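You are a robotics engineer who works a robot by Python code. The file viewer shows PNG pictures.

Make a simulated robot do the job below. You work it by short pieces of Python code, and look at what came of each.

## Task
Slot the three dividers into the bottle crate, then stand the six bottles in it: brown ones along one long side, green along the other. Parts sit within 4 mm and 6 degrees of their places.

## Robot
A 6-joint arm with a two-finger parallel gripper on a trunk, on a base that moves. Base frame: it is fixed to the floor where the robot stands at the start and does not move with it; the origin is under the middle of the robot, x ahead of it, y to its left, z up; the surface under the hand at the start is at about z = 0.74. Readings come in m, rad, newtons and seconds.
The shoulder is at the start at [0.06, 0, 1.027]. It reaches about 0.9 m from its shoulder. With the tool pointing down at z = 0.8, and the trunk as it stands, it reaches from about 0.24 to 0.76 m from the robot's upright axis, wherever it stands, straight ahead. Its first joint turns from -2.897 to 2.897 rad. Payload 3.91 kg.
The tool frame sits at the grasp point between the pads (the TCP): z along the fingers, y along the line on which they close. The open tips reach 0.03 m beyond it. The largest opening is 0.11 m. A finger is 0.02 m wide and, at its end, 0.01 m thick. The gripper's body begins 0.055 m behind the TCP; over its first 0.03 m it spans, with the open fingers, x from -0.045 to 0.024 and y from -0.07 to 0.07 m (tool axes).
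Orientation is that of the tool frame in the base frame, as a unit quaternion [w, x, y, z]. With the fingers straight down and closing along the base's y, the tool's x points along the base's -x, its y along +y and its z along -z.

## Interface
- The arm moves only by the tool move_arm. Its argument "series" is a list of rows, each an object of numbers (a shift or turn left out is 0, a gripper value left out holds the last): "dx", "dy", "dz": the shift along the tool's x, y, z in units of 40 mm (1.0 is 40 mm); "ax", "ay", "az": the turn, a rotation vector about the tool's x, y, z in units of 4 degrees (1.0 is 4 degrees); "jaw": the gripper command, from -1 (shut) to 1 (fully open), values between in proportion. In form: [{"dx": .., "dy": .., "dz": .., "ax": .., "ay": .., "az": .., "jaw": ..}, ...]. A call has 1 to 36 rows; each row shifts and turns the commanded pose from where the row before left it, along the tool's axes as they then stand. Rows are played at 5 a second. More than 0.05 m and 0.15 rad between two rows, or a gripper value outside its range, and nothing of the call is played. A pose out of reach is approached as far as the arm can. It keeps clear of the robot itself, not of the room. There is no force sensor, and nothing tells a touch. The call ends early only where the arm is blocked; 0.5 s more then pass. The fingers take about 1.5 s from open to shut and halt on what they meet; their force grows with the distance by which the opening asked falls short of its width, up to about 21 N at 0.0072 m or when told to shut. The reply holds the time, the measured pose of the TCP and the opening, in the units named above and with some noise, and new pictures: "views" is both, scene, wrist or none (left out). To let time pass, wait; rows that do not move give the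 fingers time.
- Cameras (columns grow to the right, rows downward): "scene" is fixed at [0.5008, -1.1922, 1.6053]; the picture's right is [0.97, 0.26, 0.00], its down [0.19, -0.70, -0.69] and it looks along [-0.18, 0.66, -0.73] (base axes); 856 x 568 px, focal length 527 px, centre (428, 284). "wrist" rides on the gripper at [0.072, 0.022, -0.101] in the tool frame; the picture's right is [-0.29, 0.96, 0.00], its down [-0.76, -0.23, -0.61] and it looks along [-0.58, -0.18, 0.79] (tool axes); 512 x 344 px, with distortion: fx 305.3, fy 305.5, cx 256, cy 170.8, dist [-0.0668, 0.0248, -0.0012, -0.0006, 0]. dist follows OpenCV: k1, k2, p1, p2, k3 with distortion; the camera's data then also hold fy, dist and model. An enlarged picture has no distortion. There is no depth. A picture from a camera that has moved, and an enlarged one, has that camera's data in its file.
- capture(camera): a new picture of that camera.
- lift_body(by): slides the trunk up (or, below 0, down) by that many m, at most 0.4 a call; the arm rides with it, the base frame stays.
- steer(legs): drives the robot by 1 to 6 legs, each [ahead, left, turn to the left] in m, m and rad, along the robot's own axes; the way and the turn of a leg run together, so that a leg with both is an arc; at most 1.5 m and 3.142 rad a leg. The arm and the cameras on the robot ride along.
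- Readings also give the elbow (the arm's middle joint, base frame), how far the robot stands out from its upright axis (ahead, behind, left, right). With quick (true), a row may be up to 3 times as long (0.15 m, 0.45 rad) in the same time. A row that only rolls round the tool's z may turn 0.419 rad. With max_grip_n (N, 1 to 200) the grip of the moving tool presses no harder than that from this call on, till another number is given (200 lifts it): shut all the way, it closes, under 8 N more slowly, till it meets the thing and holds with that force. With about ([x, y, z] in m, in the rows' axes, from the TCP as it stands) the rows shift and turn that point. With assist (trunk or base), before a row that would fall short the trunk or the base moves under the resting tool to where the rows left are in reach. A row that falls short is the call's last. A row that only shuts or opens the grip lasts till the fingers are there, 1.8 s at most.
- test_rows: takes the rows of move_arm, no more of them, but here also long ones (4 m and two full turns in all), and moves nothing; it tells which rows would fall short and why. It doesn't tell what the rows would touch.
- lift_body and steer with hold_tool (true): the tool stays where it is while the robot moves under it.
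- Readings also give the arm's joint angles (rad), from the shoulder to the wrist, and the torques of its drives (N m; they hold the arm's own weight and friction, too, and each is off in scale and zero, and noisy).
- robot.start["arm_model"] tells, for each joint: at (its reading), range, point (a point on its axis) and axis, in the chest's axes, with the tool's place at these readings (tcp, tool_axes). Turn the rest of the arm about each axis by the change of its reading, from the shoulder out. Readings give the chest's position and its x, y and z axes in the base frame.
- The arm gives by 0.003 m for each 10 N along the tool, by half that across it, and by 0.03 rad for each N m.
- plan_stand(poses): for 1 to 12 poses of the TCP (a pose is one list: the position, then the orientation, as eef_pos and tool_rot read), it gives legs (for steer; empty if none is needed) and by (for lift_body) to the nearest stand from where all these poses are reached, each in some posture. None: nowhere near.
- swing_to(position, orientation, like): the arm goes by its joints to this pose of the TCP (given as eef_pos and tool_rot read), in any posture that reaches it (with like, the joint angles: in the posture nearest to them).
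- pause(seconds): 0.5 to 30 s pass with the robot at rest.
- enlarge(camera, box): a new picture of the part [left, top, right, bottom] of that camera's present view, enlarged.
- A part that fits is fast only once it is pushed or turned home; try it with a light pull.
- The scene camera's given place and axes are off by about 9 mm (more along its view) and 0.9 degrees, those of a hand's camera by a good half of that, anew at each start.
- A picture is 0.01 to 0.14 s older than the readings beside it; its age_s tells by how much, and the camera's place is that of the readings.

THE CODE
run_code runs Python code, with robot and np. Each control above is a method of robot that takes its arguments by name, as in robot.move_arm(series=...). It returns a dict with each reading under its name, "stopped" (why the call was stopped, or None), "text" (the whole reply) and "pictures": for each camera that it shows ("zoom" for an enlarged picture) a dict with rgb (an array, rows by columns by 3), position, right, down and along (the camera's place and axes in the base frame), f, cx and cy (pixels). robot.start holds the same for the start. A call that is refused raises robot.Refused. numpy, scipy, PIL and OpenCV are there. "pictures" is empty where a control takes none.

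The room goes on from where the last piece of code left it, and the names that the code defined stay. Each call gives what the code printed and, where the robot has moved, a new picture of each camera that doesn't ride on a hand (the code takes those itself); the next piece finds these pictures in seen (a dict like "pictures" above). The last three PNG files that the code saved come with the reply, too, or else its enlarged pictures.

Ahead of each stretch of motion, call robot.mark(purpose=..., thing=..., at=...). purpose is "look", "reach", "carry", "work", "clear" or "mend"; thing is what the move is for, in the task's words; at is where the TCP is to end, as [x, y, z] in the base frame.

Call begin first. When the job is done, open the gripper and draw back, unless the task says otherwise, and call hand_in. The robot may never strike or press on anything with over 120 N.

Request:
begin()

```text
The code runs in /workdir/runs/start0.
time: 0.0
eef_pos: [0.4126, 0.2017, 1.1209]
tool_rot: [0.0, -0.001, 1.0, -0.001]
opening: 0.1101
joint angles: [-0.518, 0.286, 0.0, 1.368, 0.0, 1.487, 0.518]
joint torques: [0.0, -8.0, -1.23, -9.88, 0.12, -0.05, 0.04]
elbow: [0.1228, 0.0373, 1.3864]
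trunk travel left (down, up): [-0.467, 0.123]
robot x, y, heading: [0.0024, -0.0042, -0.002]
stands out: [0.466, 0.296, 0.296, 0.296]
chest position: [0.0001, 0.0005, 1.0262]
chest axes: [[1.0, 0.0, -0.0004], [0.0, 1.0, -0.0008], [0.0004, 0.0008, 1.0]]
at 0 s; pictures: scene
```

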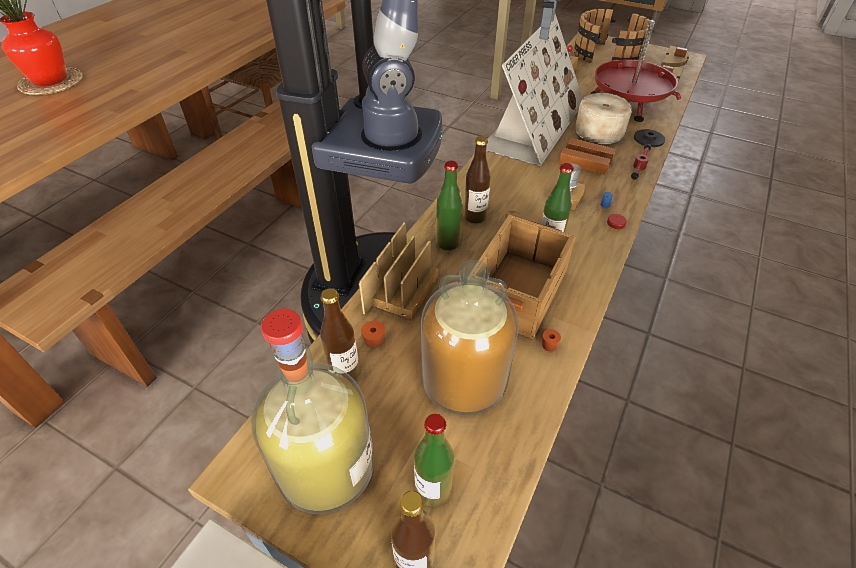

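```python
import numpy as np, cv2
from PIL import Image
print(robot.start.keys())
print(robot.start['arm_model'])
for k,v in robot.start['pictures'].items():
    print(k,{a:b for a,b in v.items() if a!='rgb'})
r=robot.capture(camera='wrist')
print(r['text'])
w0=r['pictures']['wrist']
print({a:b for a,b in w0.items() if a!='rgb'})
Image.fromarray(w0['rgb']).resize((1024,688),Image.LANCZOS).save('w0.png')
r=robot.enlarge(camera='scene',box=[340,190,600,363])
z1=r['pictures']['zoom']
print({a:b for a,b in z1.items() if a!='rgb'}, z1['rgb'].shape)
Image.fromarray(z1['rgb']).save('z1.png')
```

```text
dict_keys(['stopped', 'text', 'time', 'eef_pos', 'tool_rot', 'opening', 'joint angles', 'joint torques', 'elbow', 'trunk travel left (down, up)', 'robot x, y, heading', 'stands out', 'chest position', 'chest axes', 'pictures', 'arm_model'])
{'at': [-0.51871, 0.28641, 0.0, 1.36764, 0.0, 1.48754, 0.51871], 'range': [[-2.86234, 2.86234], [-1.46608, 2.05949], [0.0, 0.0], [0.03491, 2.6529], [-2.86234, 2.86234], [-2.00713, 2.00713], [-3.00197, 3.00197]], 'point': [[0.0597, -0.0007, -0.1654], [0.0596, -0.0008, 0.0002], [0.0864, 0.0144, 0.105], [0.1238, 0.0356, 0.3579], [0.2147, 0.0875, 0.3191], [0.4124, 0.2004, 0.3003], [0.4124, 0.2005, 0.2303]], 'axis': [[0.0004, 0.0008, -1.0], [-0.4958, 0.8684, 0.0005], [0.0, 0.0, 0.0], [-0.4958, 0.8684, 0.0005], [0.8655, 0.4941, -0.0825], [-0.4958, 0.8684, 0.0005], [0.0003, 0.0007, -1.0]], 'slides': [False, False, False, False, False, False, False], 'tcp': [0.4125, 0.2006, 0.0953], 'tool_axes': [[-1.0, 0.0, -0.0003], [0.0, 1.0, 0.0007], [0.0003, 0.0007, -1.0]]}
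scene {'position': array([ 0.5008, -1.1922,  1.6053]), 'right': array([0.9658, 0.2592, 0.    ]), 'down': array([ 0.1881, -0.7011, -0.6878]), 'along': array([-0.1783,  0.6643, -0.7259]), 'f': 526.8, 'cx': 428.0, 'cy': 284.0, 'age_s': 0.092}
wrist {'position': array([0.3403, 0.2251, 1.2226]), 'right': array([ 2.907e-01,  9.569e-01, -9.000e-04]), 'down': array([ 0.7594, -0.23  ,  0.6085]), 'along': array([ 0.5821, -0.1776, -0.7935]), 'f': 305.3, 'cx': 256.0, 'cy': 170.8, 'fy': 305.5, 'dist': array([-0.0668,  0.0248, -0.0012, -0.0006,  0.    ]), 'model': 'radial', 'age_s': 0.105}
taken
{'position': array([0.3403, 0.2251, 1.2226]), 'right': array([ 2.907e-01,  9.569e-01, -9.000e-04]), 'down': array([ 0.7594, -0.23  ,  0.6085]), 'along': array([ 0.5821, -0.1776, -0.7935]), 'f': 305.3, 'cx': 256.0, 'cy': 170.8, 'fy': 305.5, 'dist': array([-0.0668,  0.0248, -0.0012, -0.0006,  0.    ]), 'model': 'radial', 'age_s': 0.105}
{'position': array([ 0.5008, -1.1922,  1.6053]), 'right': array([0.9658, 0.2592, 0.    ]), 'down': array([ 0.1881, -0.7011, -0.6878]), 'along': array([-0.1783,  0.6643, -0.7259]), 'f': 1729.8, 'cx': 290.1, 'cy': 308.6, 'age_s': 0.092} (568, 856, 3)
at 0 s; pictures: w0.png, z1.png
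```

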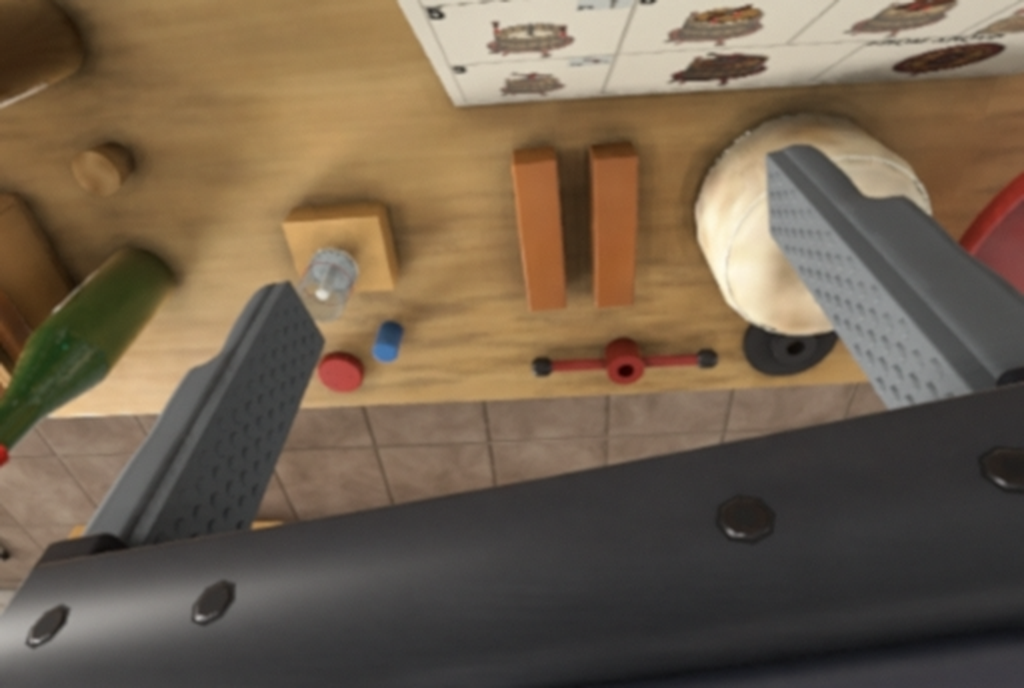

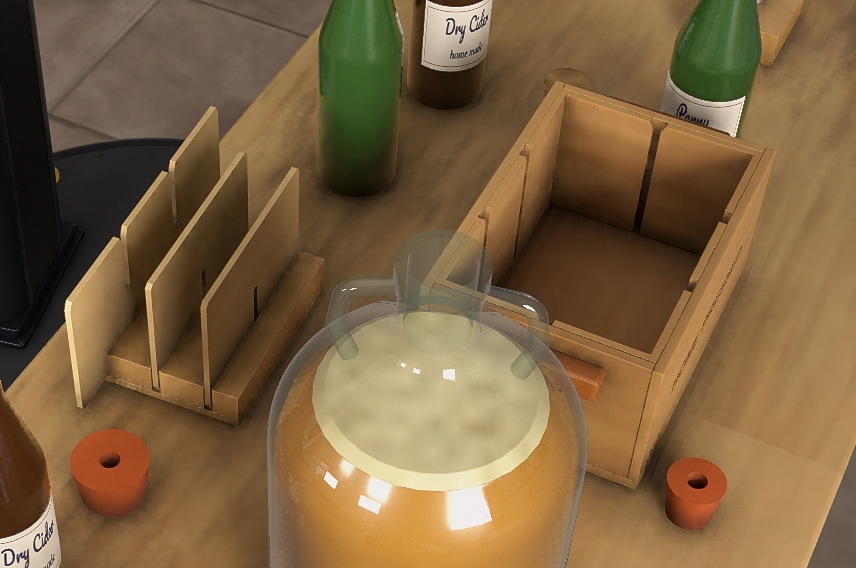

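```python
def zoom(box,name,cam='scene'):
    r=robot.enlarge(camera=cam,box=box)
    z=r['pictures']['zoom']
    Image.fromarray(z['rgb']).save(name)
    return z
zr=zoom([330,215,488,320],'zr.png')
zc=zoom([430,200,650,346],'zc.png')
zb=zoom([400,125,610,264],'zb.png')
for z in (zr,zc,zb): print(z['f'],z['cx'],z['cy'],z['rgb'].shape)
```

```text
2850.0 530.8 373.3 (568, 856, 3)
2049.7 -7.7 326.8 (568, 856, 3)
2147.5 114.1 648.8 (568, 856, 3)
at 0 s; pictures: zr.png, zc.png, zb.png
```

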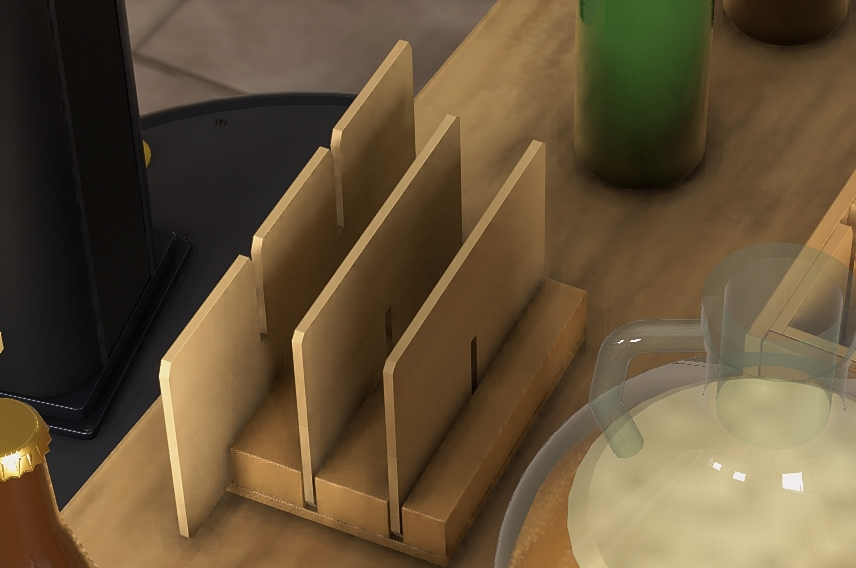

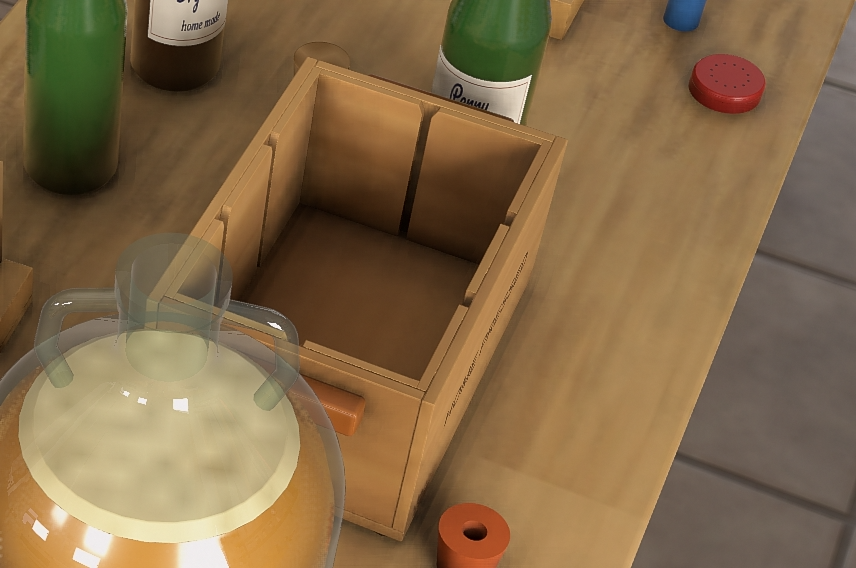

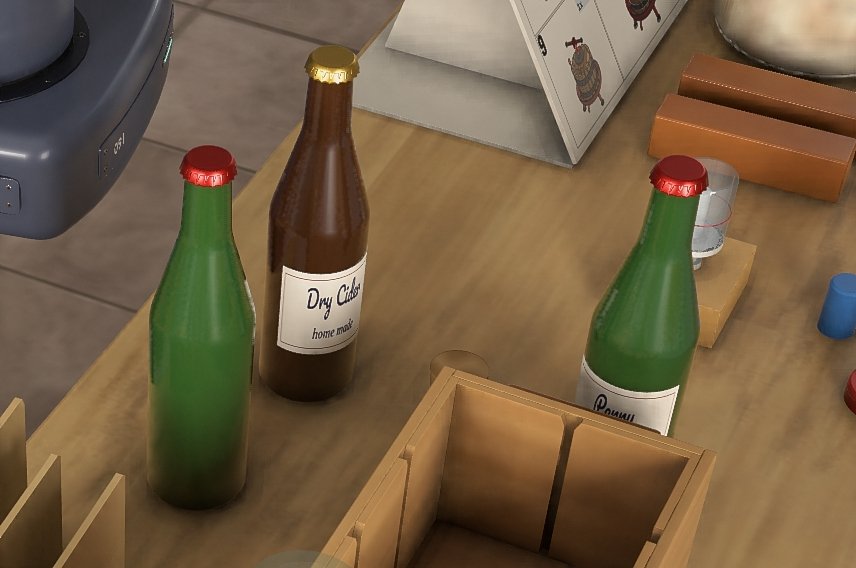

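```python
zn=zoom([240,275,480,434],'zn.png')
zm=zoom([300,400,553,568],'zm.png')
S=robot.start['pictures']['scene']
def ray(c,u,v):
    if 'dist' in c and c.get('dist') is not None and np.any(c['dist']):
        K=np.array([[c['f'],0,c['cx']],[0,c.get('fy',c['f']),c['cy']],[0,0,1]])
        x,y=cv2.undistortPoints(np.array([[[u,v]]],float),K,np.array(c['dist'],float))[0,0]
    else:
        x=(u-c['cx'])/c['f'];y=(v-c['cy'])/c.get('fy',c['f'])
    d=x*np.array(c['right'])+y*np.array(c['down'])+np.array(c['along'])
    return np.array(c['position']),d/np.linalg.norm(d)
def atz(c,u,v,z):
    o,d=ray(c,u,v);return o+d*(z-o[2])/d[2]
def proj(c,P):
    P=np.atleast_2d(P)-np.array(c['position'])
    X=np.stack([P@c['right'],P@c['down'],P@c['along']],1)
    K=np.array([[c['f'],0,c['cx']],[0,c.get('fy',c['f']),c['cy']],[0,0,1]])
    d=np.array(c['dist'],float) if c.get('dist') is not None else np.zeros(5)
    return cv2.projectPoints(X.astype(float),np.zeros(3),np.zeros(3),K,d)[0][:,0]
def tri(obs):
    A=np.zeros((3,3));b=np.zeros(3);L=[]
    for c,u,v in obs:
        o,d=ray(c,u,v);M=np.eye(3)-np.outer(d,d);A+=M;b+=M@o;L.append((o,M))
    p=np.linalg.solve(A,b)
    return p,[round(float(np.linalg.norm(M@(p-o))),4) for o,M in L]
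np.set_printoptions(precision=4,suppress=True)
print('crate bottom corner',atz(zc,402,540,0.74))
for z in (0.84,0.85,0.86):
    print(z,[atz(zc,*p,z) for p in [(309,57),(567,139),(433,402),(147,296)]])
print('rack corners',[atz(zr,*p,0.74) for p in [(227,492),(447,566),(584,335)]])
print('red cap',tri([(zc,727,76),(w0,170.5,186.5)]))
print('wood cork',tri([(zc,322,56),(w0,48,86)]))
print('block corner',tri([(zb,755,246),(w0,197.5,145)]))
```

```text
crate bottom corner [ 0.538  -0.4943  0.74  ]
0.84 [array([ 0.436 , -0.2327,  0.84  ]), array([ 0.5877, -0.2672,  0.84  ]), array([ 0.5377, -0.4848,  0.84  ]), array([ 0.385 , -0.4495,  0.84  ])]
0.85 [array([ 0.4368, -0.2452,  0.85  ]), array([ 0.5866, -0.2793,  0.85  ]), array([ 0.5373, -0.494 ,  0.85  ]), array([ 0.3866, -0.4592,  0.85  ])]
0.86 [array([ 0.4377, -0.2577,  0.86  ]), array([ 0.5854, -0.2914,  0.86  ]), array([ 0.5368, -0.5033,  0.86  ]), array([ 0.3881, -0.4689,  0.86  ])]
rack corners [array([ 0.1873, -0.4956,  0.74  ]), array([ 0.2835, -0.5096,  0.74  ]), array([ 0.3042, -0.3729,  0.74  ])]
red cap (array([ 0.6888, -0.0646,  0.7424]), [0.007, 0.007])
wood cork (array([ 0.4272, -0.1421,  0.7685]), [0.0108, 0.0108])
block corner (array([0.6003, 0.0383, 0.7605]), [0.0065, 0.0065])
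at 0 s; pictures: zn.png, zm.png
```

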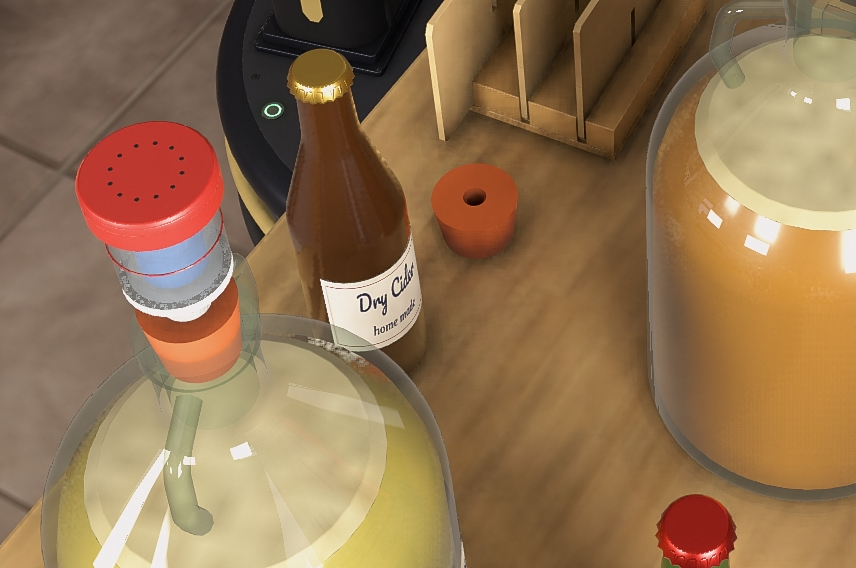

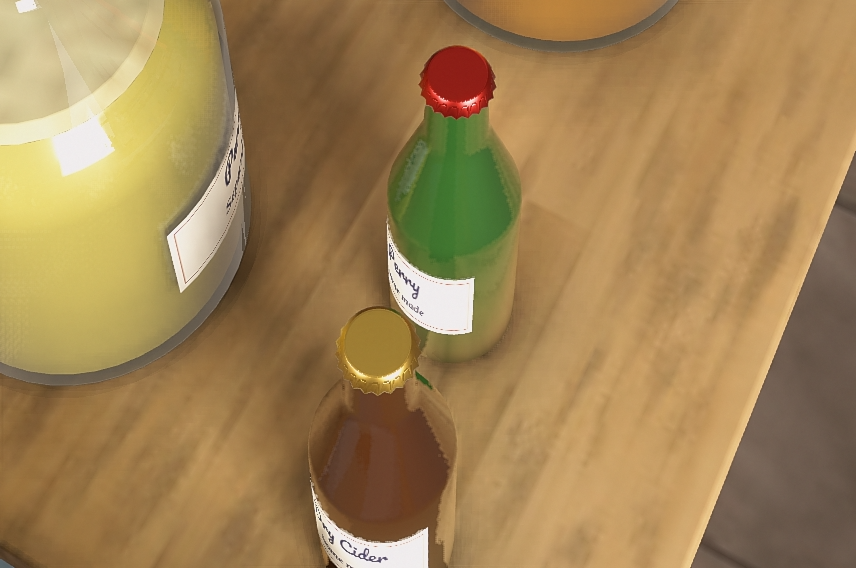

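```python
from scipy.optimize import least_squares
from scipy.spatial.transform import Rotation as Rot, Slerp
print({k:robot.start[k] for k in ['eef_pos','tool_rot','opening']})
def bottle(c,base_front,cap,r=0.028):
    p=atz(c,*base_front,0.74); d=p[:2]-c['position'][:2]; d/=np.linalg.norm(d)
    ctr=p[:2]+d*r
    o,dd=ray(c,*cap); t=np.dot(ctr-o[:2],dd[:2])/np.dot(dd[:2],dd[:2])
    return ctr,o+dd*t
print('G1',bottle(zb,(196,510),(208,158)))
print('B1',bottle(zb,(305,402),(333,56)))
print('G3',bottle(zm,(452,362),(457,72)))
print('width G1', np.linalg.norm(atz(zb,149,400,0.81)-atz(zb,251,400,0.81)))
for h in (0.94,0.95,0.96):
    print(h,'G1',atz(zb,208,158,h),'B1',atz(zb,333,56,h),'G2',atz(zb,680,168,h),'B2',atz(zn,320,68,h),'G3',atz(zm,457,72,h),'B3',atz(zm,378,343,h))
print('jar1',bottle(S,(468,414),(474,270),0.085))
print('jar2',bottle(S,(318,513),(282,325),0.085))
print('table',[atz(S,*p,0.74) for p in [(190,491),(705,55),(505,567),(437,198)]])
print('bench',[atz(S,*p,0.45) for p in [(42,345),(285,140)]])
za=zoom([100,110,220,190],'fa.png','wrist')
zb2=zoom([360,50,480,130],'fb.png','wrist')
print({a:b for a,b in za.items() if a!='rgb'},za['rgb'].shape)
```

```text
{'eef_pos': [0.4126, 0.2017, 1.1209], 'tool_rot': [0.0, -0.001, 1.0, -0.001], 'opening': 0.1101}
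G1 (array([ 0.2999, -0.2512]), array([ 0.2992, -0.2513,  0.9652]))
B1 (array([ 0.3441, -0.1373]), array([ 0.3436, -0.1373,  0.9658]))
G3 (array([ 0.4191, -0.85  ]), array([ 0.4188, -0.8501,  0.967 ]))
width G1 0.05845361352783353
0.94 G1 [ 0.2913 -0.2144  0.94  ] B1 [ 0.3372 -0.0947  0.94  ] G2 [ 0.5405 -0.1574  0.94  ] B2 [ 0.1813 -0.6495  0.94  ] G3 [ 0.4153 -0.8357  0.94  ] B3 [ 0.4148 -0.9505  0.94  ]
0.95 G1 [ 0.2945 -0.2291  0.95  ] B1 [ 0.3397 -0.1112  0.95  ] G2 [ 0.5399 -0.1729  0.95  ] B2 [ 0.1861 -0.6577  0.95  ] G3 [ 0.4166 -0.841   0.95  ] B3 [ 0.4161 -0.9541  0.95  ]
0.96 G1 [ 0.2976 -0.2438  0.96  ] B1 [ 0.3422 -0.1277  0.96  ] G2 [ 0.5393 -0.1885  0.96  ] B2 [ 0.1909 -0.6658  0.96  ] G3 [ 0.4179 -0.8464  0.96  ] B3 [ 0.4174 -0.9577  0.96  ]
jar1 (array([ 0.4346, -0.6141]), array([ 0.42  , -0.6161,  1.0276]))
jar2 (array([ 0.1897, -0.8735]), array([ 0.2235, -0.8464,  1.1042]))
table [array([ 0.0311, -0.9562,  0.74  ]), array([1.003 , 1.0482, 0.74  ]), array([ 0.5513, -0.935 ,  0.74  ]), array([ 0.2293, -0.0878,  0.74  ])]
bench [array([-0.7386, -0.6283,  0.45  ]), array([-0.5557,  0.4951,  0.45  ])]
{'position': array([0.3403, 0.2251, 1.2226]), 'right': array([ 0.2907,  0.9569, -0.0009]), 'down': array([ 0.7594, -0.23  ,  0.6085]), 'along': array([ 0.5821, -0.1776, -0.7935]), 'f': 1275.2, 'cx': 662.5, 'cy': 260.6, 'age_s': 0.105} (346, 512, 3)
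at 0 s; pictures: fa.png, fb.png
```

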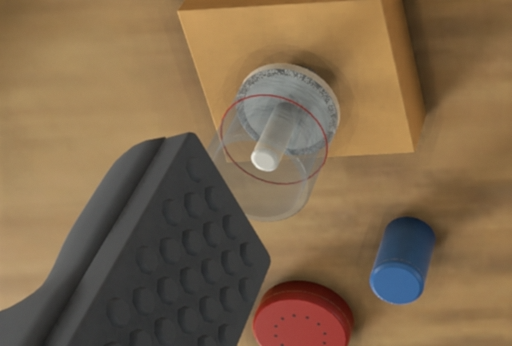

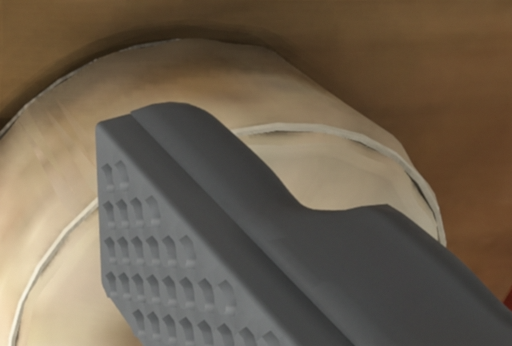

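```python
def q2R(q): return Rot.from_quat([q[1],q[2],q[3],q[0]]).as_matrix()
def R2q(R):
    q=Rot.from_matrix(R).as_quat(); return [q[3],q[0],q[1],q[2]]
R0=np.diag([-1.,1,-1])
def Ryaw(deg): return Rot.from_euler('z',deg,degrees=True).as_matrix()@R0
p_s=np.array(robot.start['eef_pos']);R_s=q2R(robot.start['tool_rot'])
for c,sy in ((za,-1),(zb2,1)):
    print(proj(c,[p_s+R_s@np.array([sx*0.01,sy*0.055,0.03]) for sx in (1,-1)]))
camt=R_s.T@(w0['position']-p_s); camR=R_s.T@np.stack([w0['right'],w0['down'],w0['along']],1)
print(camt,camR)
class St: pass
st=St(); st.p=p_s.copy(); st.R=R0.copy(); st.jaw=1.0; st.last=robot.start
def jaw_of(w): return float(np.clip(w/0.055-1,-1,1))
from scipy.interpolate import CubicSpline, PchipInterpolator
def rows_from(poses,p=None,R=None):
    p=st.p if p is None else p; R=st.R if R is None else R
    rows=[]
    for P,Q,j in poses:
        d=R.T@(P-p)/0.04; a=np.degrees(Rot.from_matrix(R.T@Q).as_rotvec())/4
        row=dict(dx=d[0],dy=d[1],dz=d[2],ax=a[0],ay=a[1],az=a[2])
        if j is not None: row['jaw']=j
        rows.append({k:float(v) for k,v in row.items()}); p,R=P,Q
    return rows
def path(wps,step=0.04,astep=0.13,blend=0.04,jaw=None,jaw_at=(0,1),ease=True):
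    """wps: list of (pos,R). Polyline with rounded corners, eased ends."""
    P=[st.p]+[np.array(w[0],float) for w in wps]; Rs=[st.R]
    for w in wps: Rs.append(w[1] if w[1] is not None else Rs[-1])
    seg=[max(np.linalg.norm(P[i+1]-P[i]),Rot.from_matrix(Rs[i].T@Rs[i+1]).magnitude()*step/astep,1e-6) for i in range(len(P)-1)]
    s=np.r_[0,np.cumsum(seg)]; sl=Slerp(s,Rot.from_matrix(np.array(Rs))); P=np.array(P)
    lin=lambda u:np.array([np.interp(u,s,P[:,k]) for k in range(3)])
    def pos(u):
        for i in range(1,len(s)-1):
            b=min(blend,seg[i-1]/2,seg[i]/2)
            if b>0 and abs(u-s[i])<b:
                t=(u-s[i]+b)/(2*b); return (1-t)**2*lin(s[i]-b)+2*t*(1-t)*P[i]+t*t*lin(s[i]+b)
        return lin(u)
    n=max(1,int(np.ceil(s[-1]/step)))
    if ease and n>=2:
        n+=1 if n<5 else 2
        w=np.ones(n)
        if n>=7: w[0]=w[-1]=0.3; w[1]=w[-2]=0.7
        else: w[0]=w[-1]=0.5
    else: w=np.ones(n)
    us=np.cumsum(w)/w.sum()*s[-1]; us[-1]=s[-1]; out=[]
    for u in us:
        j=None
        if jaw is not None:
            f=np.clip((u/s[-1]-jaw_at[0])/max(jaw_at[1]-jaw_at[0],1e-6),0,1); j=float(st.jaw+(jaw-st.jaw)*f)
        out.append((pos(u),sl(min(u,s[-1])).as_matrix(),j))
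    return out
def show(r):
    R=q2R(r['tool_rot']); e=Rot.from_matrix(R@st.R.T).as_rotvec()
    print('t',r['time'],'stop',r['stopped'],'pos',r['eef_pos'],'err mm',np.round((np.array(r['eef_pos'])-st.p)*1000,1),'rot err deg',np.round(np.degrees(e),2),'open',r['opening'])
    print('  q',r['joint angles'],'tau',r['joint torques'])
def play(poses,**kw):
    r=None
    for i in range(0,len(poses),36):
        ch=poses[i:i+36]
        r=robot.move_arm(series=rows_from(ch),**kw); st.last=r
        st.p,st.R=ch[-1][0].copy(),ch[-1][1].copy()
        for c in ch:
            if c[2] is not None: st.jaw=c[2]
        show(r)
        if r['stopped']: print(r['text']); break
    return r
def go(wps,mv={},**kw): return play(path(wps,**kw),**mv)
for nm,z,pts in (('long',0.85,[(163,364),(406,41)]),('mid',0.85,[(298,332),(453,115)]),('right',0.85,[(390,364),(538,141)])):
    print(nm,[atz(zr,*p,z) for p in pts])
print('long bottom',atz(zr,185,538,0.745))
pl=path([([0.44,-0.05,1.12],Ryaw(-35)),([0.40,-0.22,1.10],Ryaw(-62)),([0.21,-0.41,1.0],Ryaw(-98))])
print(len(pl)); print(robot.test_rows(series=rows_from(pl))['text'])
```

```text
[[193.9459 140.0086]
 [271.5945 264.8234]]
[[ 16.9011 141.3177]
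 [ 31.0153 296.9534]]
[ 0.0723  0.0233 -0.1017] [[-0.2926 -0.7589 -0.5817]
 [ 0.9563 -0.2327 -0.1772]
 [-0.001  -0.608   0.7939]]
long [array([ 0.184 , -0.5314,  0.85  ]), array([ 0.2171, -0.3328,  0.85  ])]
mid [array([ 0.2266, -0.503 ,  0.85  ]), array([ 0.2484, -0.3718,  0.85  ])]
right [array([ 0.2643, -0.5098,  0.85  ]), array([ 0.2852, -0.378 ,  0.85  ])]
long bottom [ 0.181  -0.5266  0.745 ]
20
every row is in reach
at 0 s; pictures: scene
```

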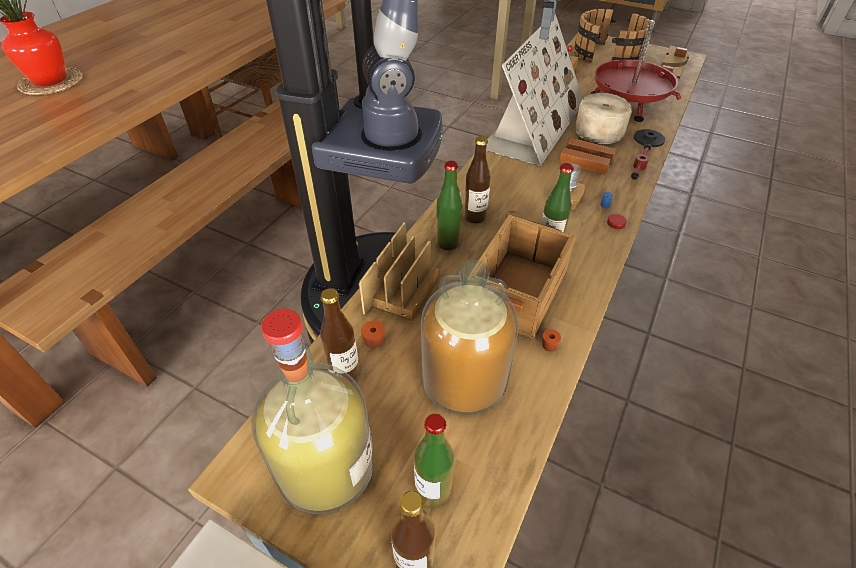

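```python
views={}
def snap(name,cam='wrist',box=None,save=True,up=2):
    if box is None: r=robot.capture(camera=cam); c=r['pictures'][cam]
    else: r=robot.enlarge(camera=cam,box=box); c=r['pictures']['zoom']
    c=dict(c); c['cam']=cam; c['tp']=np.array(st.last['eef_pos']); c['tR']=q2R(st.last['tool_rot']); c['open']=st.last['opening']
    c['cp']=st.p.copy(); c['cR']=st.R.copy()
    views[name]=c
    if save:
        im=Image.fromarray(c['rgb'])
        if cam=='wrist': im=im.resize((im.width*up,im.height*up),Image.BICUBIC)
        im.save(name+'.png')
    return c
for n,c in (('w0',w0),('fa',za),('fb',zb2)):
    c=dict(c); c['cam']='wrist'; c['tp']=p_s; c['tR']=R_s; c['open']=0.1101; views[n]=c
for n,c in (('S',S),('z1',z1),('zr',zr),('zc',zc),('zb',zb),('zn',zn),('zm',zm)):
    c=dict(c); c['cam']='scene'; views[n]=c
# more start pictures for calibration (free)
snap('w0a',box=[0,0,256,172],save=False);snap('w0b',box=[128,30,384,202],save=False);snap('w0c',box=[200,0,456,172],save=False)
robot.mark(purpose='reach',thing='long divider',at=[0.2005,-0.432,0.845])
r=go([([0.44,-0.04,1.12],Ryaw(-33)),([0.39,-0.26,1.09],Ryaw(-66))])
snap('w1')
```

```text
t 3.4 stop None pos [0.3896, -0.2589, 1.0918] err mm [-0.4  1.1  1.8] rot err deg [0.03 0.25 0.08] open 0.1101
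  q [0.668, 0.34, 0.0, 1.389, 0.0, 1.415, 0.48] tau [-0.37, -8.88, -1.15, -9.41, 0.03, -0.13, 0.07]
at 3 s; pictures: scene, w1.png
```

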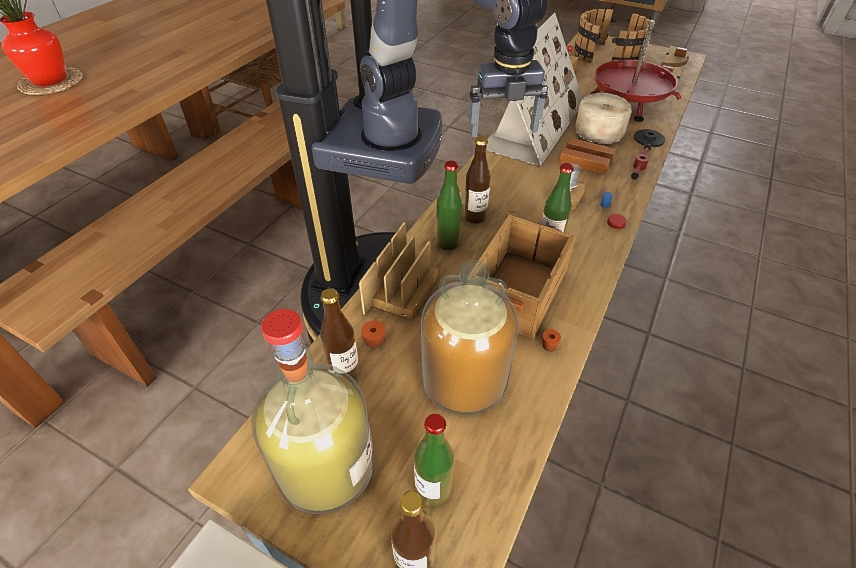

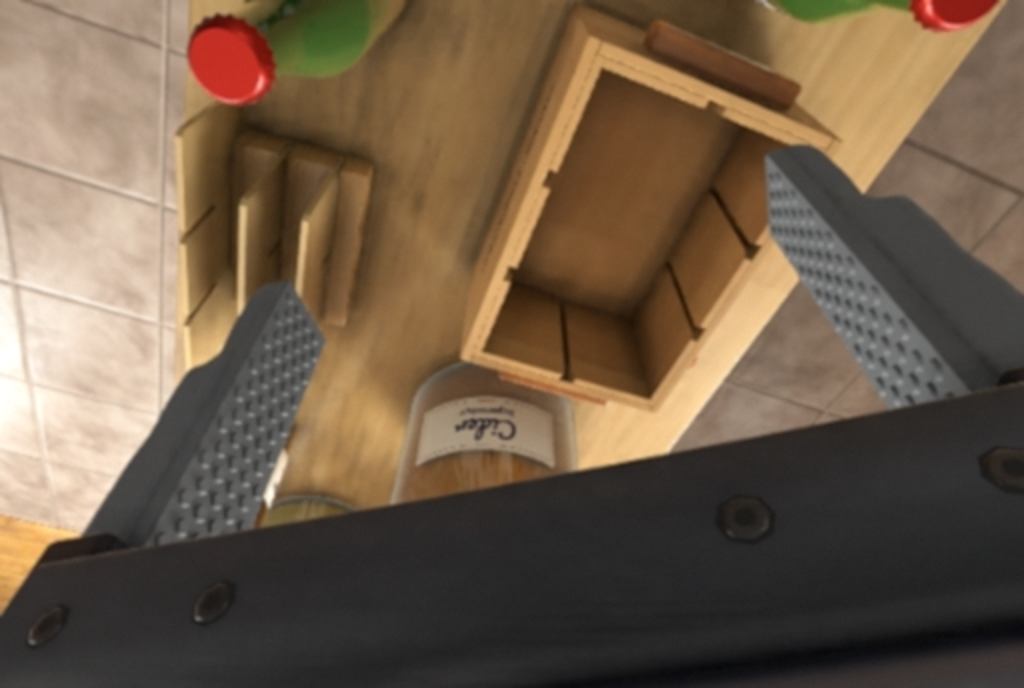

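```python
snap('w1a',box=[250,0,430,121]);snap('w1b',box=[215,95,395,216]);snap('w1c',box=[50,40,230,161])
snap('w1d',box=[70,0,190,80],save=False);snap('w1e',box=[392,0,512,80],save=False)
snap('s1g',cam='scene',box=[440,30,590,130+15],save=False)
```

```text
at 3 s; pictures: w1a.png, w1b.png, w1c.png
```

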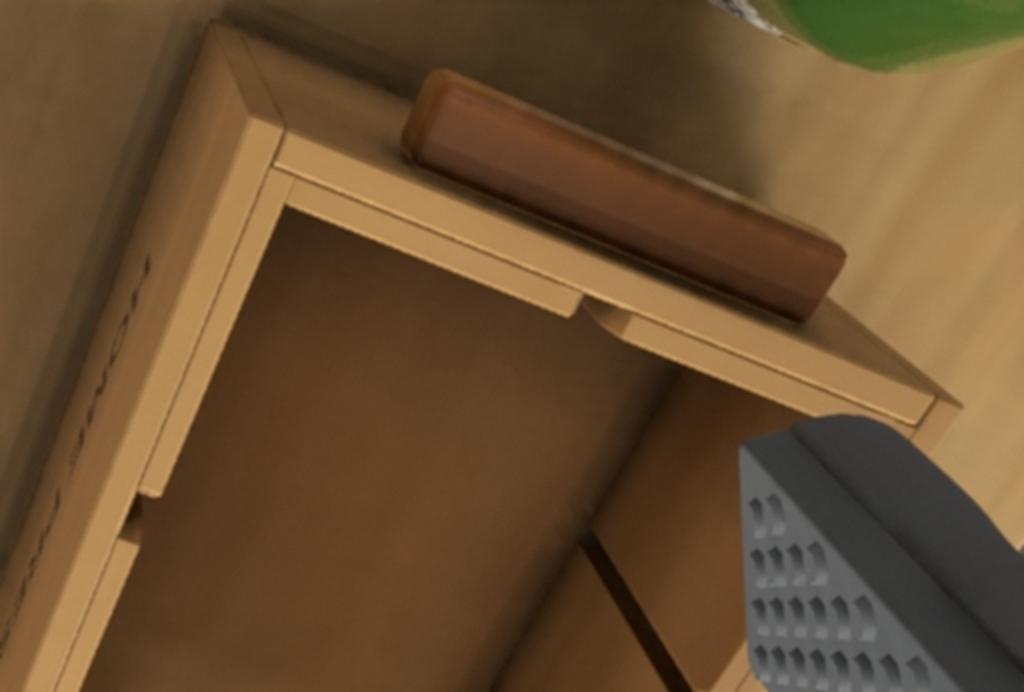

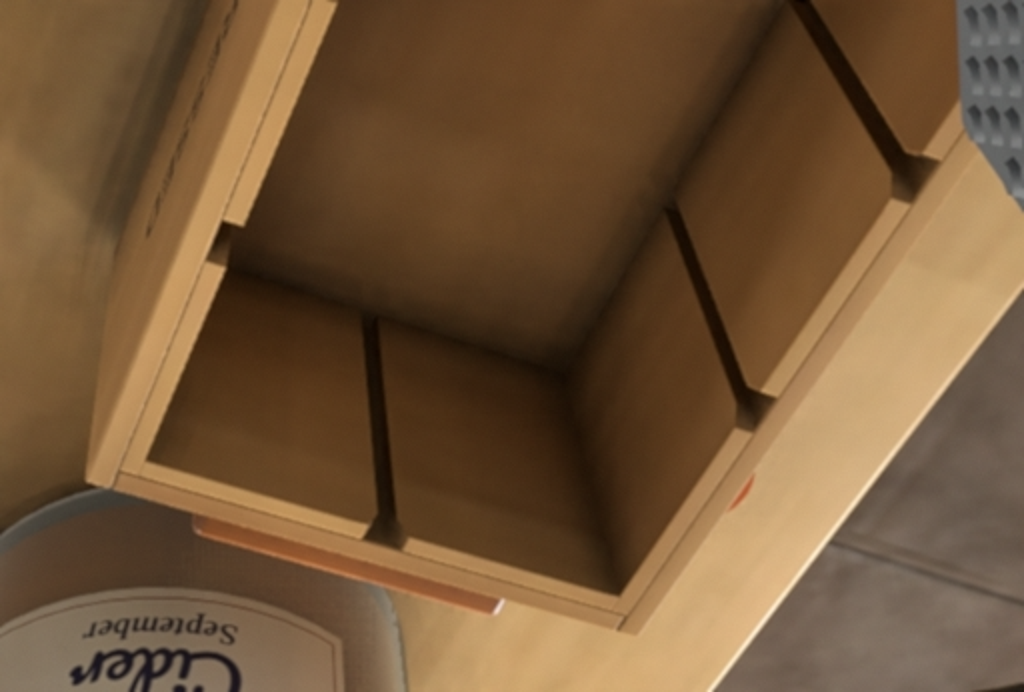

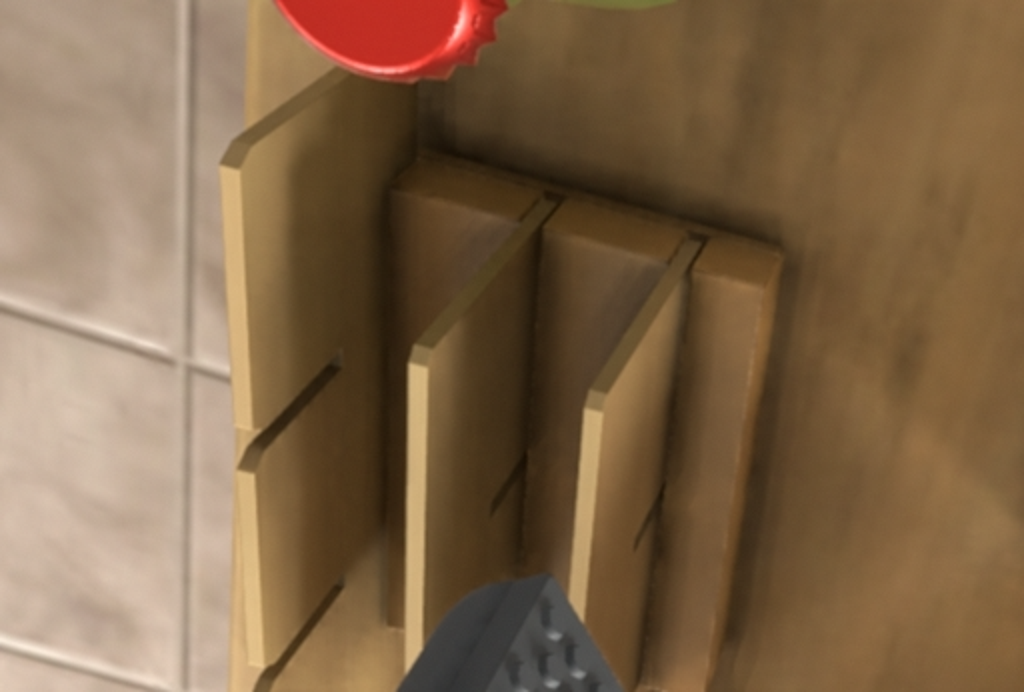

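View /workdir/runs/start0/w1a.png

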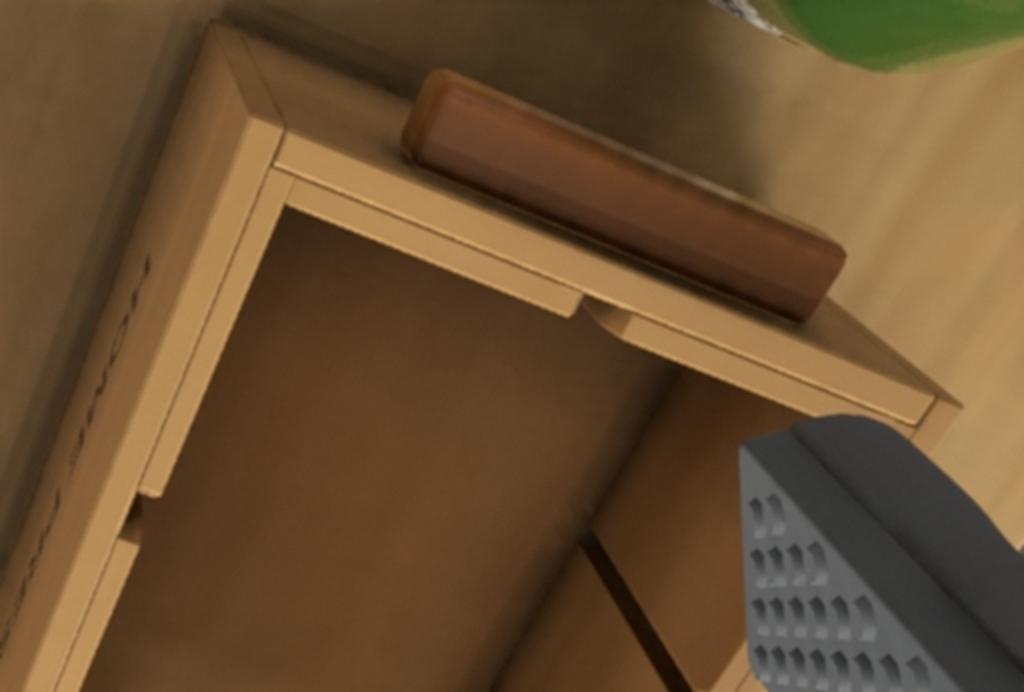

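```python
Image.fromarray(views['s1g']['rgb']).save('s1g.png')
r=go([([0.235,-0.405,1.03],Ryaw(-94)),([0.2005,-0.432,0.915],Ryaw(-99.5))],jaw=jaw_of(0.032),jaw_at=(0.0,0.8))
snap('w2'); snap('s2g',cam='scene',box=[310,130,520,320])
```

```text
t 6.7 stop None pos [0.2003, -0.4302, 0.9168] err mm [-0.2  1.8  1.8] rot err deg [ 0.07 -0.09 -0.16] open 0.0324
  q [1.257, 0.639, 0.0, 1.531, 0.0, 0.972, 0.483] tau [0.07, -11.31, -1.11, -7.26, 0.13, -0.01, 0.02]
at 7 s; pictures: scene, s1g.png, w2.png, s2g.png
```

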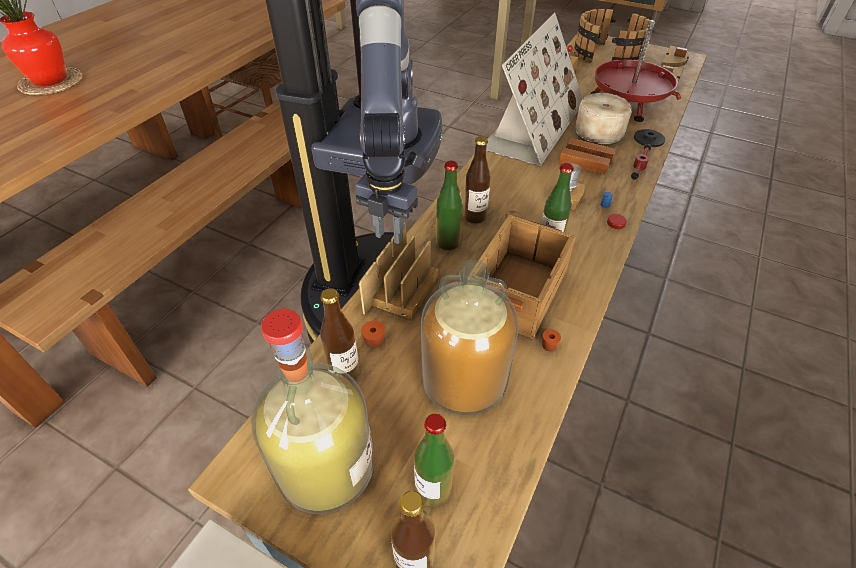

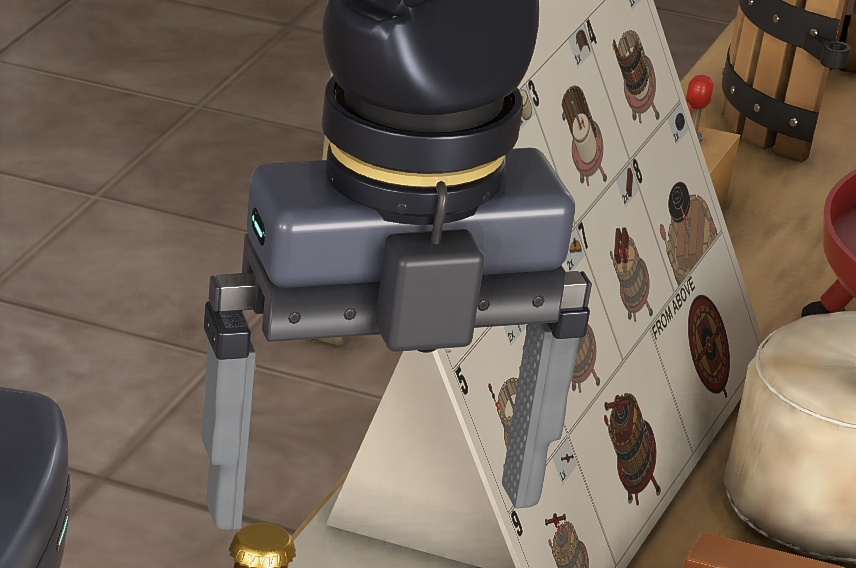

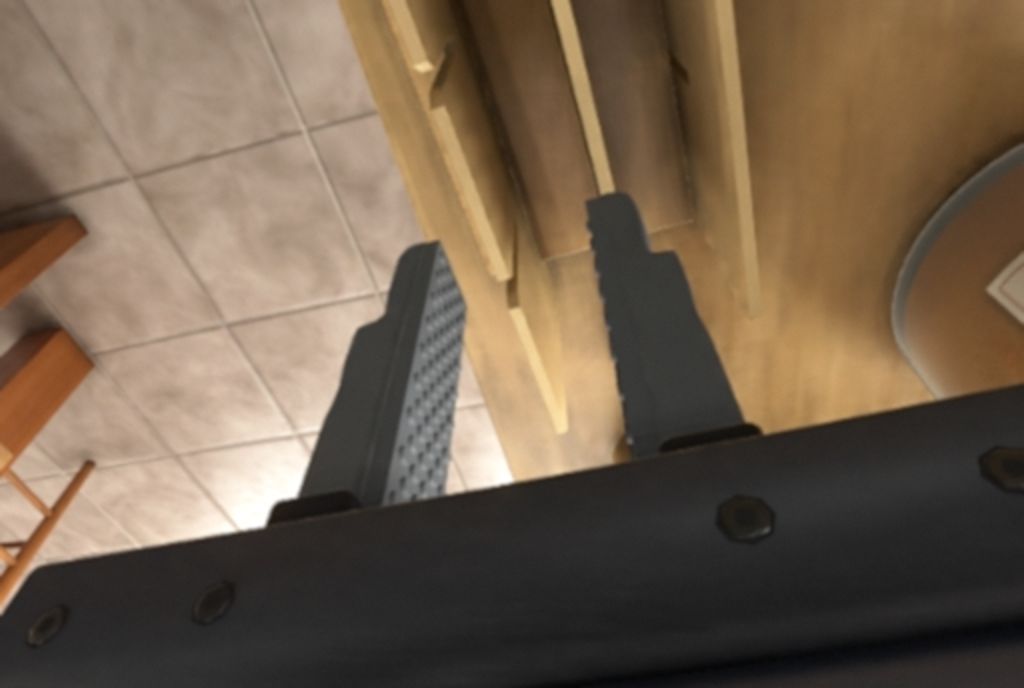

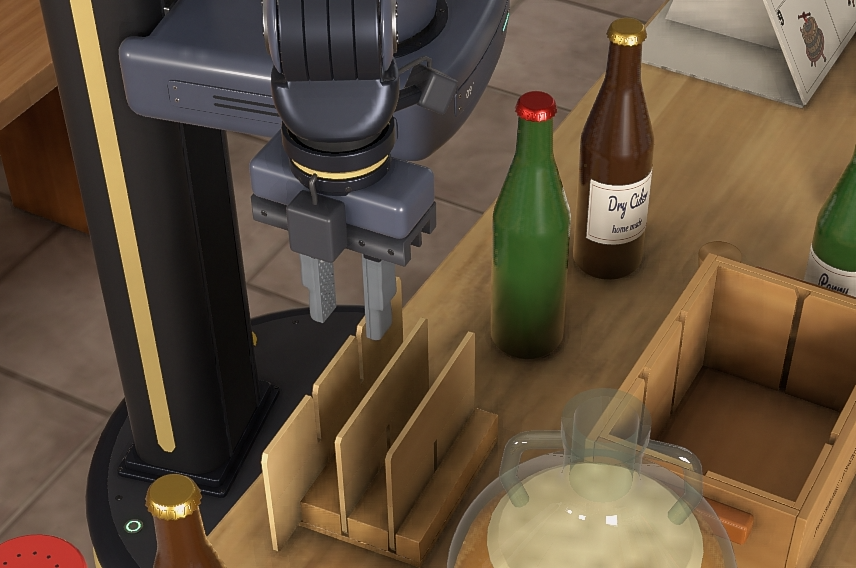

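```python
snap('w2a',box=[170,0,390,148]);snap('w2b',box=[190,85,400,226]);snap('s2h',cam='scene',box=[335,175,477,269])
```

```text
at 7 s; pictures: w2a.png, w2b.png, s2h.png
```

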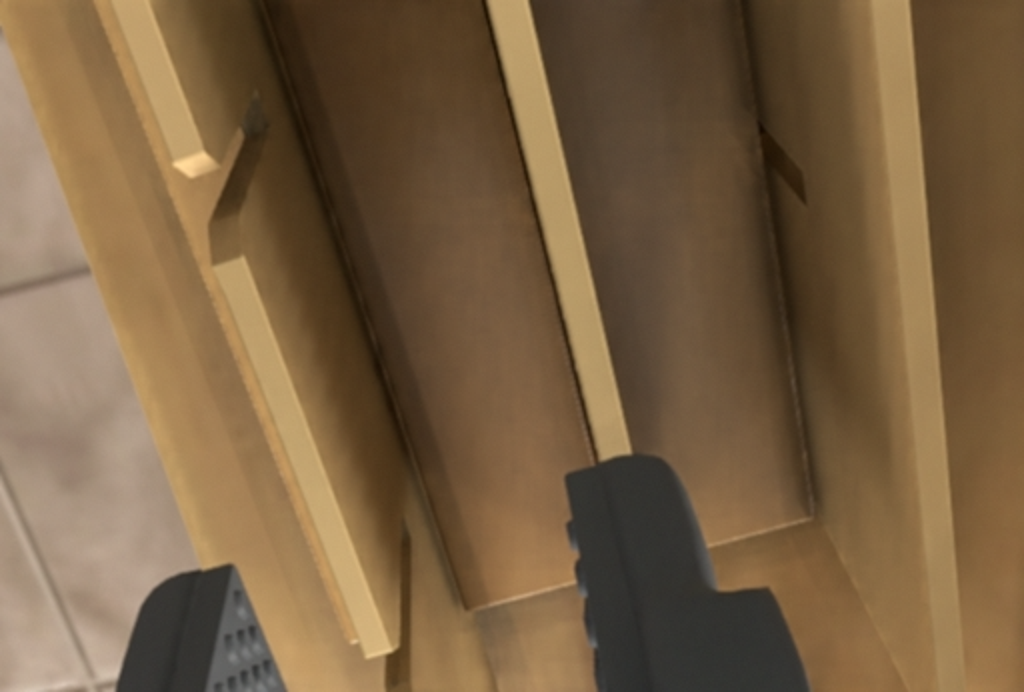

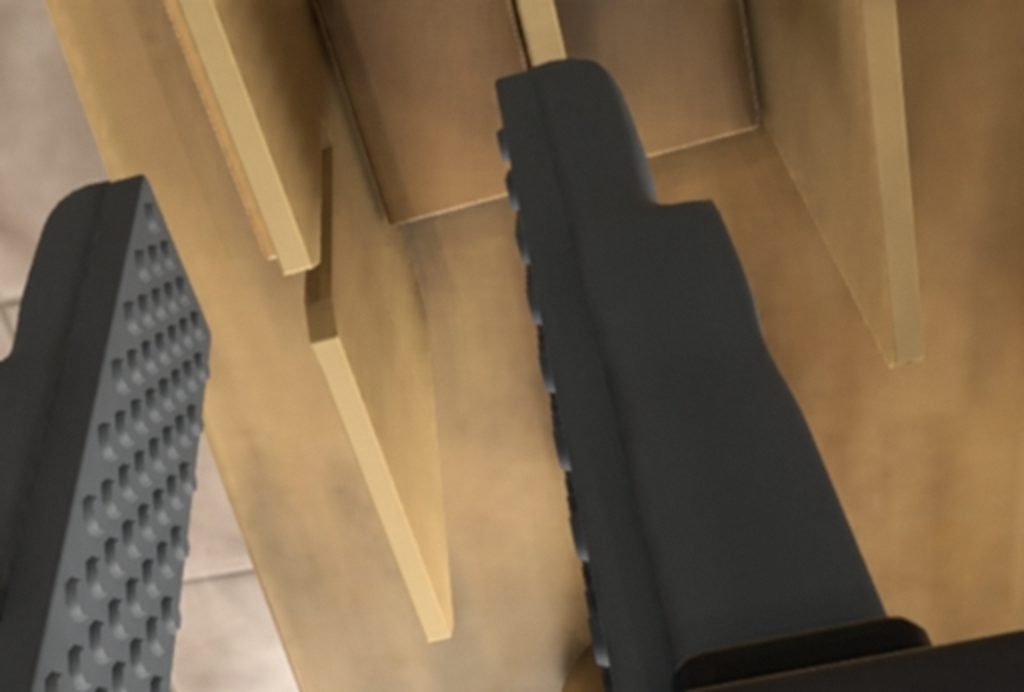

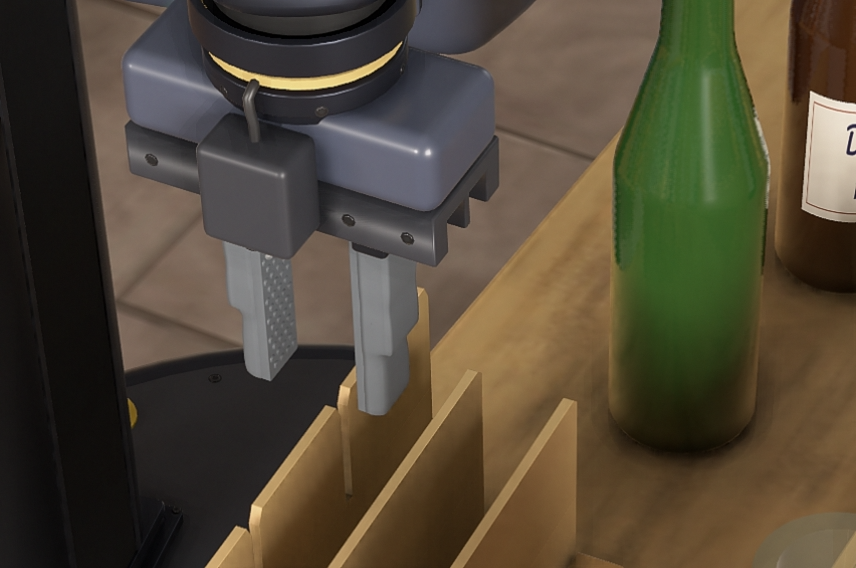

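```python
camt0=np.array([0.072,0.022,-0.101])
# nominal mount from data: average over views
def stationkey(c): return tuple(np.round(c['tp'],4))
_a=np.array([-0.072,-0.022,0.101]);
print([ (n,c['tR'].T@(c['position']-c['tp'])) for n,c in views.items() if n in('w0','w1','w2')])
print([ Rot.from_matrix(c['tR'].T@np.stack([c['right'],c['down'],c['along']],1)).as_rotvec() for n,c in views.items() if n in('w0','w1','w2')])
def crop(name,box,k=6,out='crop.png',pts=None):
    im=Image.fromarray(views[name]['rgb']).crop(box); im=im.resize((im.width*k,im.height*k),Image.BICUBIC)
    a=np.array(im)
    if pts is not None:
        for u,v in pts: cv2.circle(a,(int((u-box[0])*k),int((v-box[1])*k)),3,(0,255,255),-1)
    Image.fromarray(a).save(out)
for n in ('w1d','w1e','w0a'):
    Image.fromarray(views[n]['rgb']).resize((1024,692),Image.BICUBIC).save(n+'.png')
```

```text
[('w0', array([ 0.0723,  0.0233, -0.1017])), ('w1', array([ 0.0716,  0.0195, -0.0997])), ('w2', array([ 0.0717,  0.0207, -0.102 ]))]
[array([-0.4503, -0.6069,  1.7924]), array([-0.4489, -0.6046,  1.7898]), array([-0.4516, -0.6084,  1.7889])]
at 7 s; pictures: w1d.png, w1e.png, w0a.png
```

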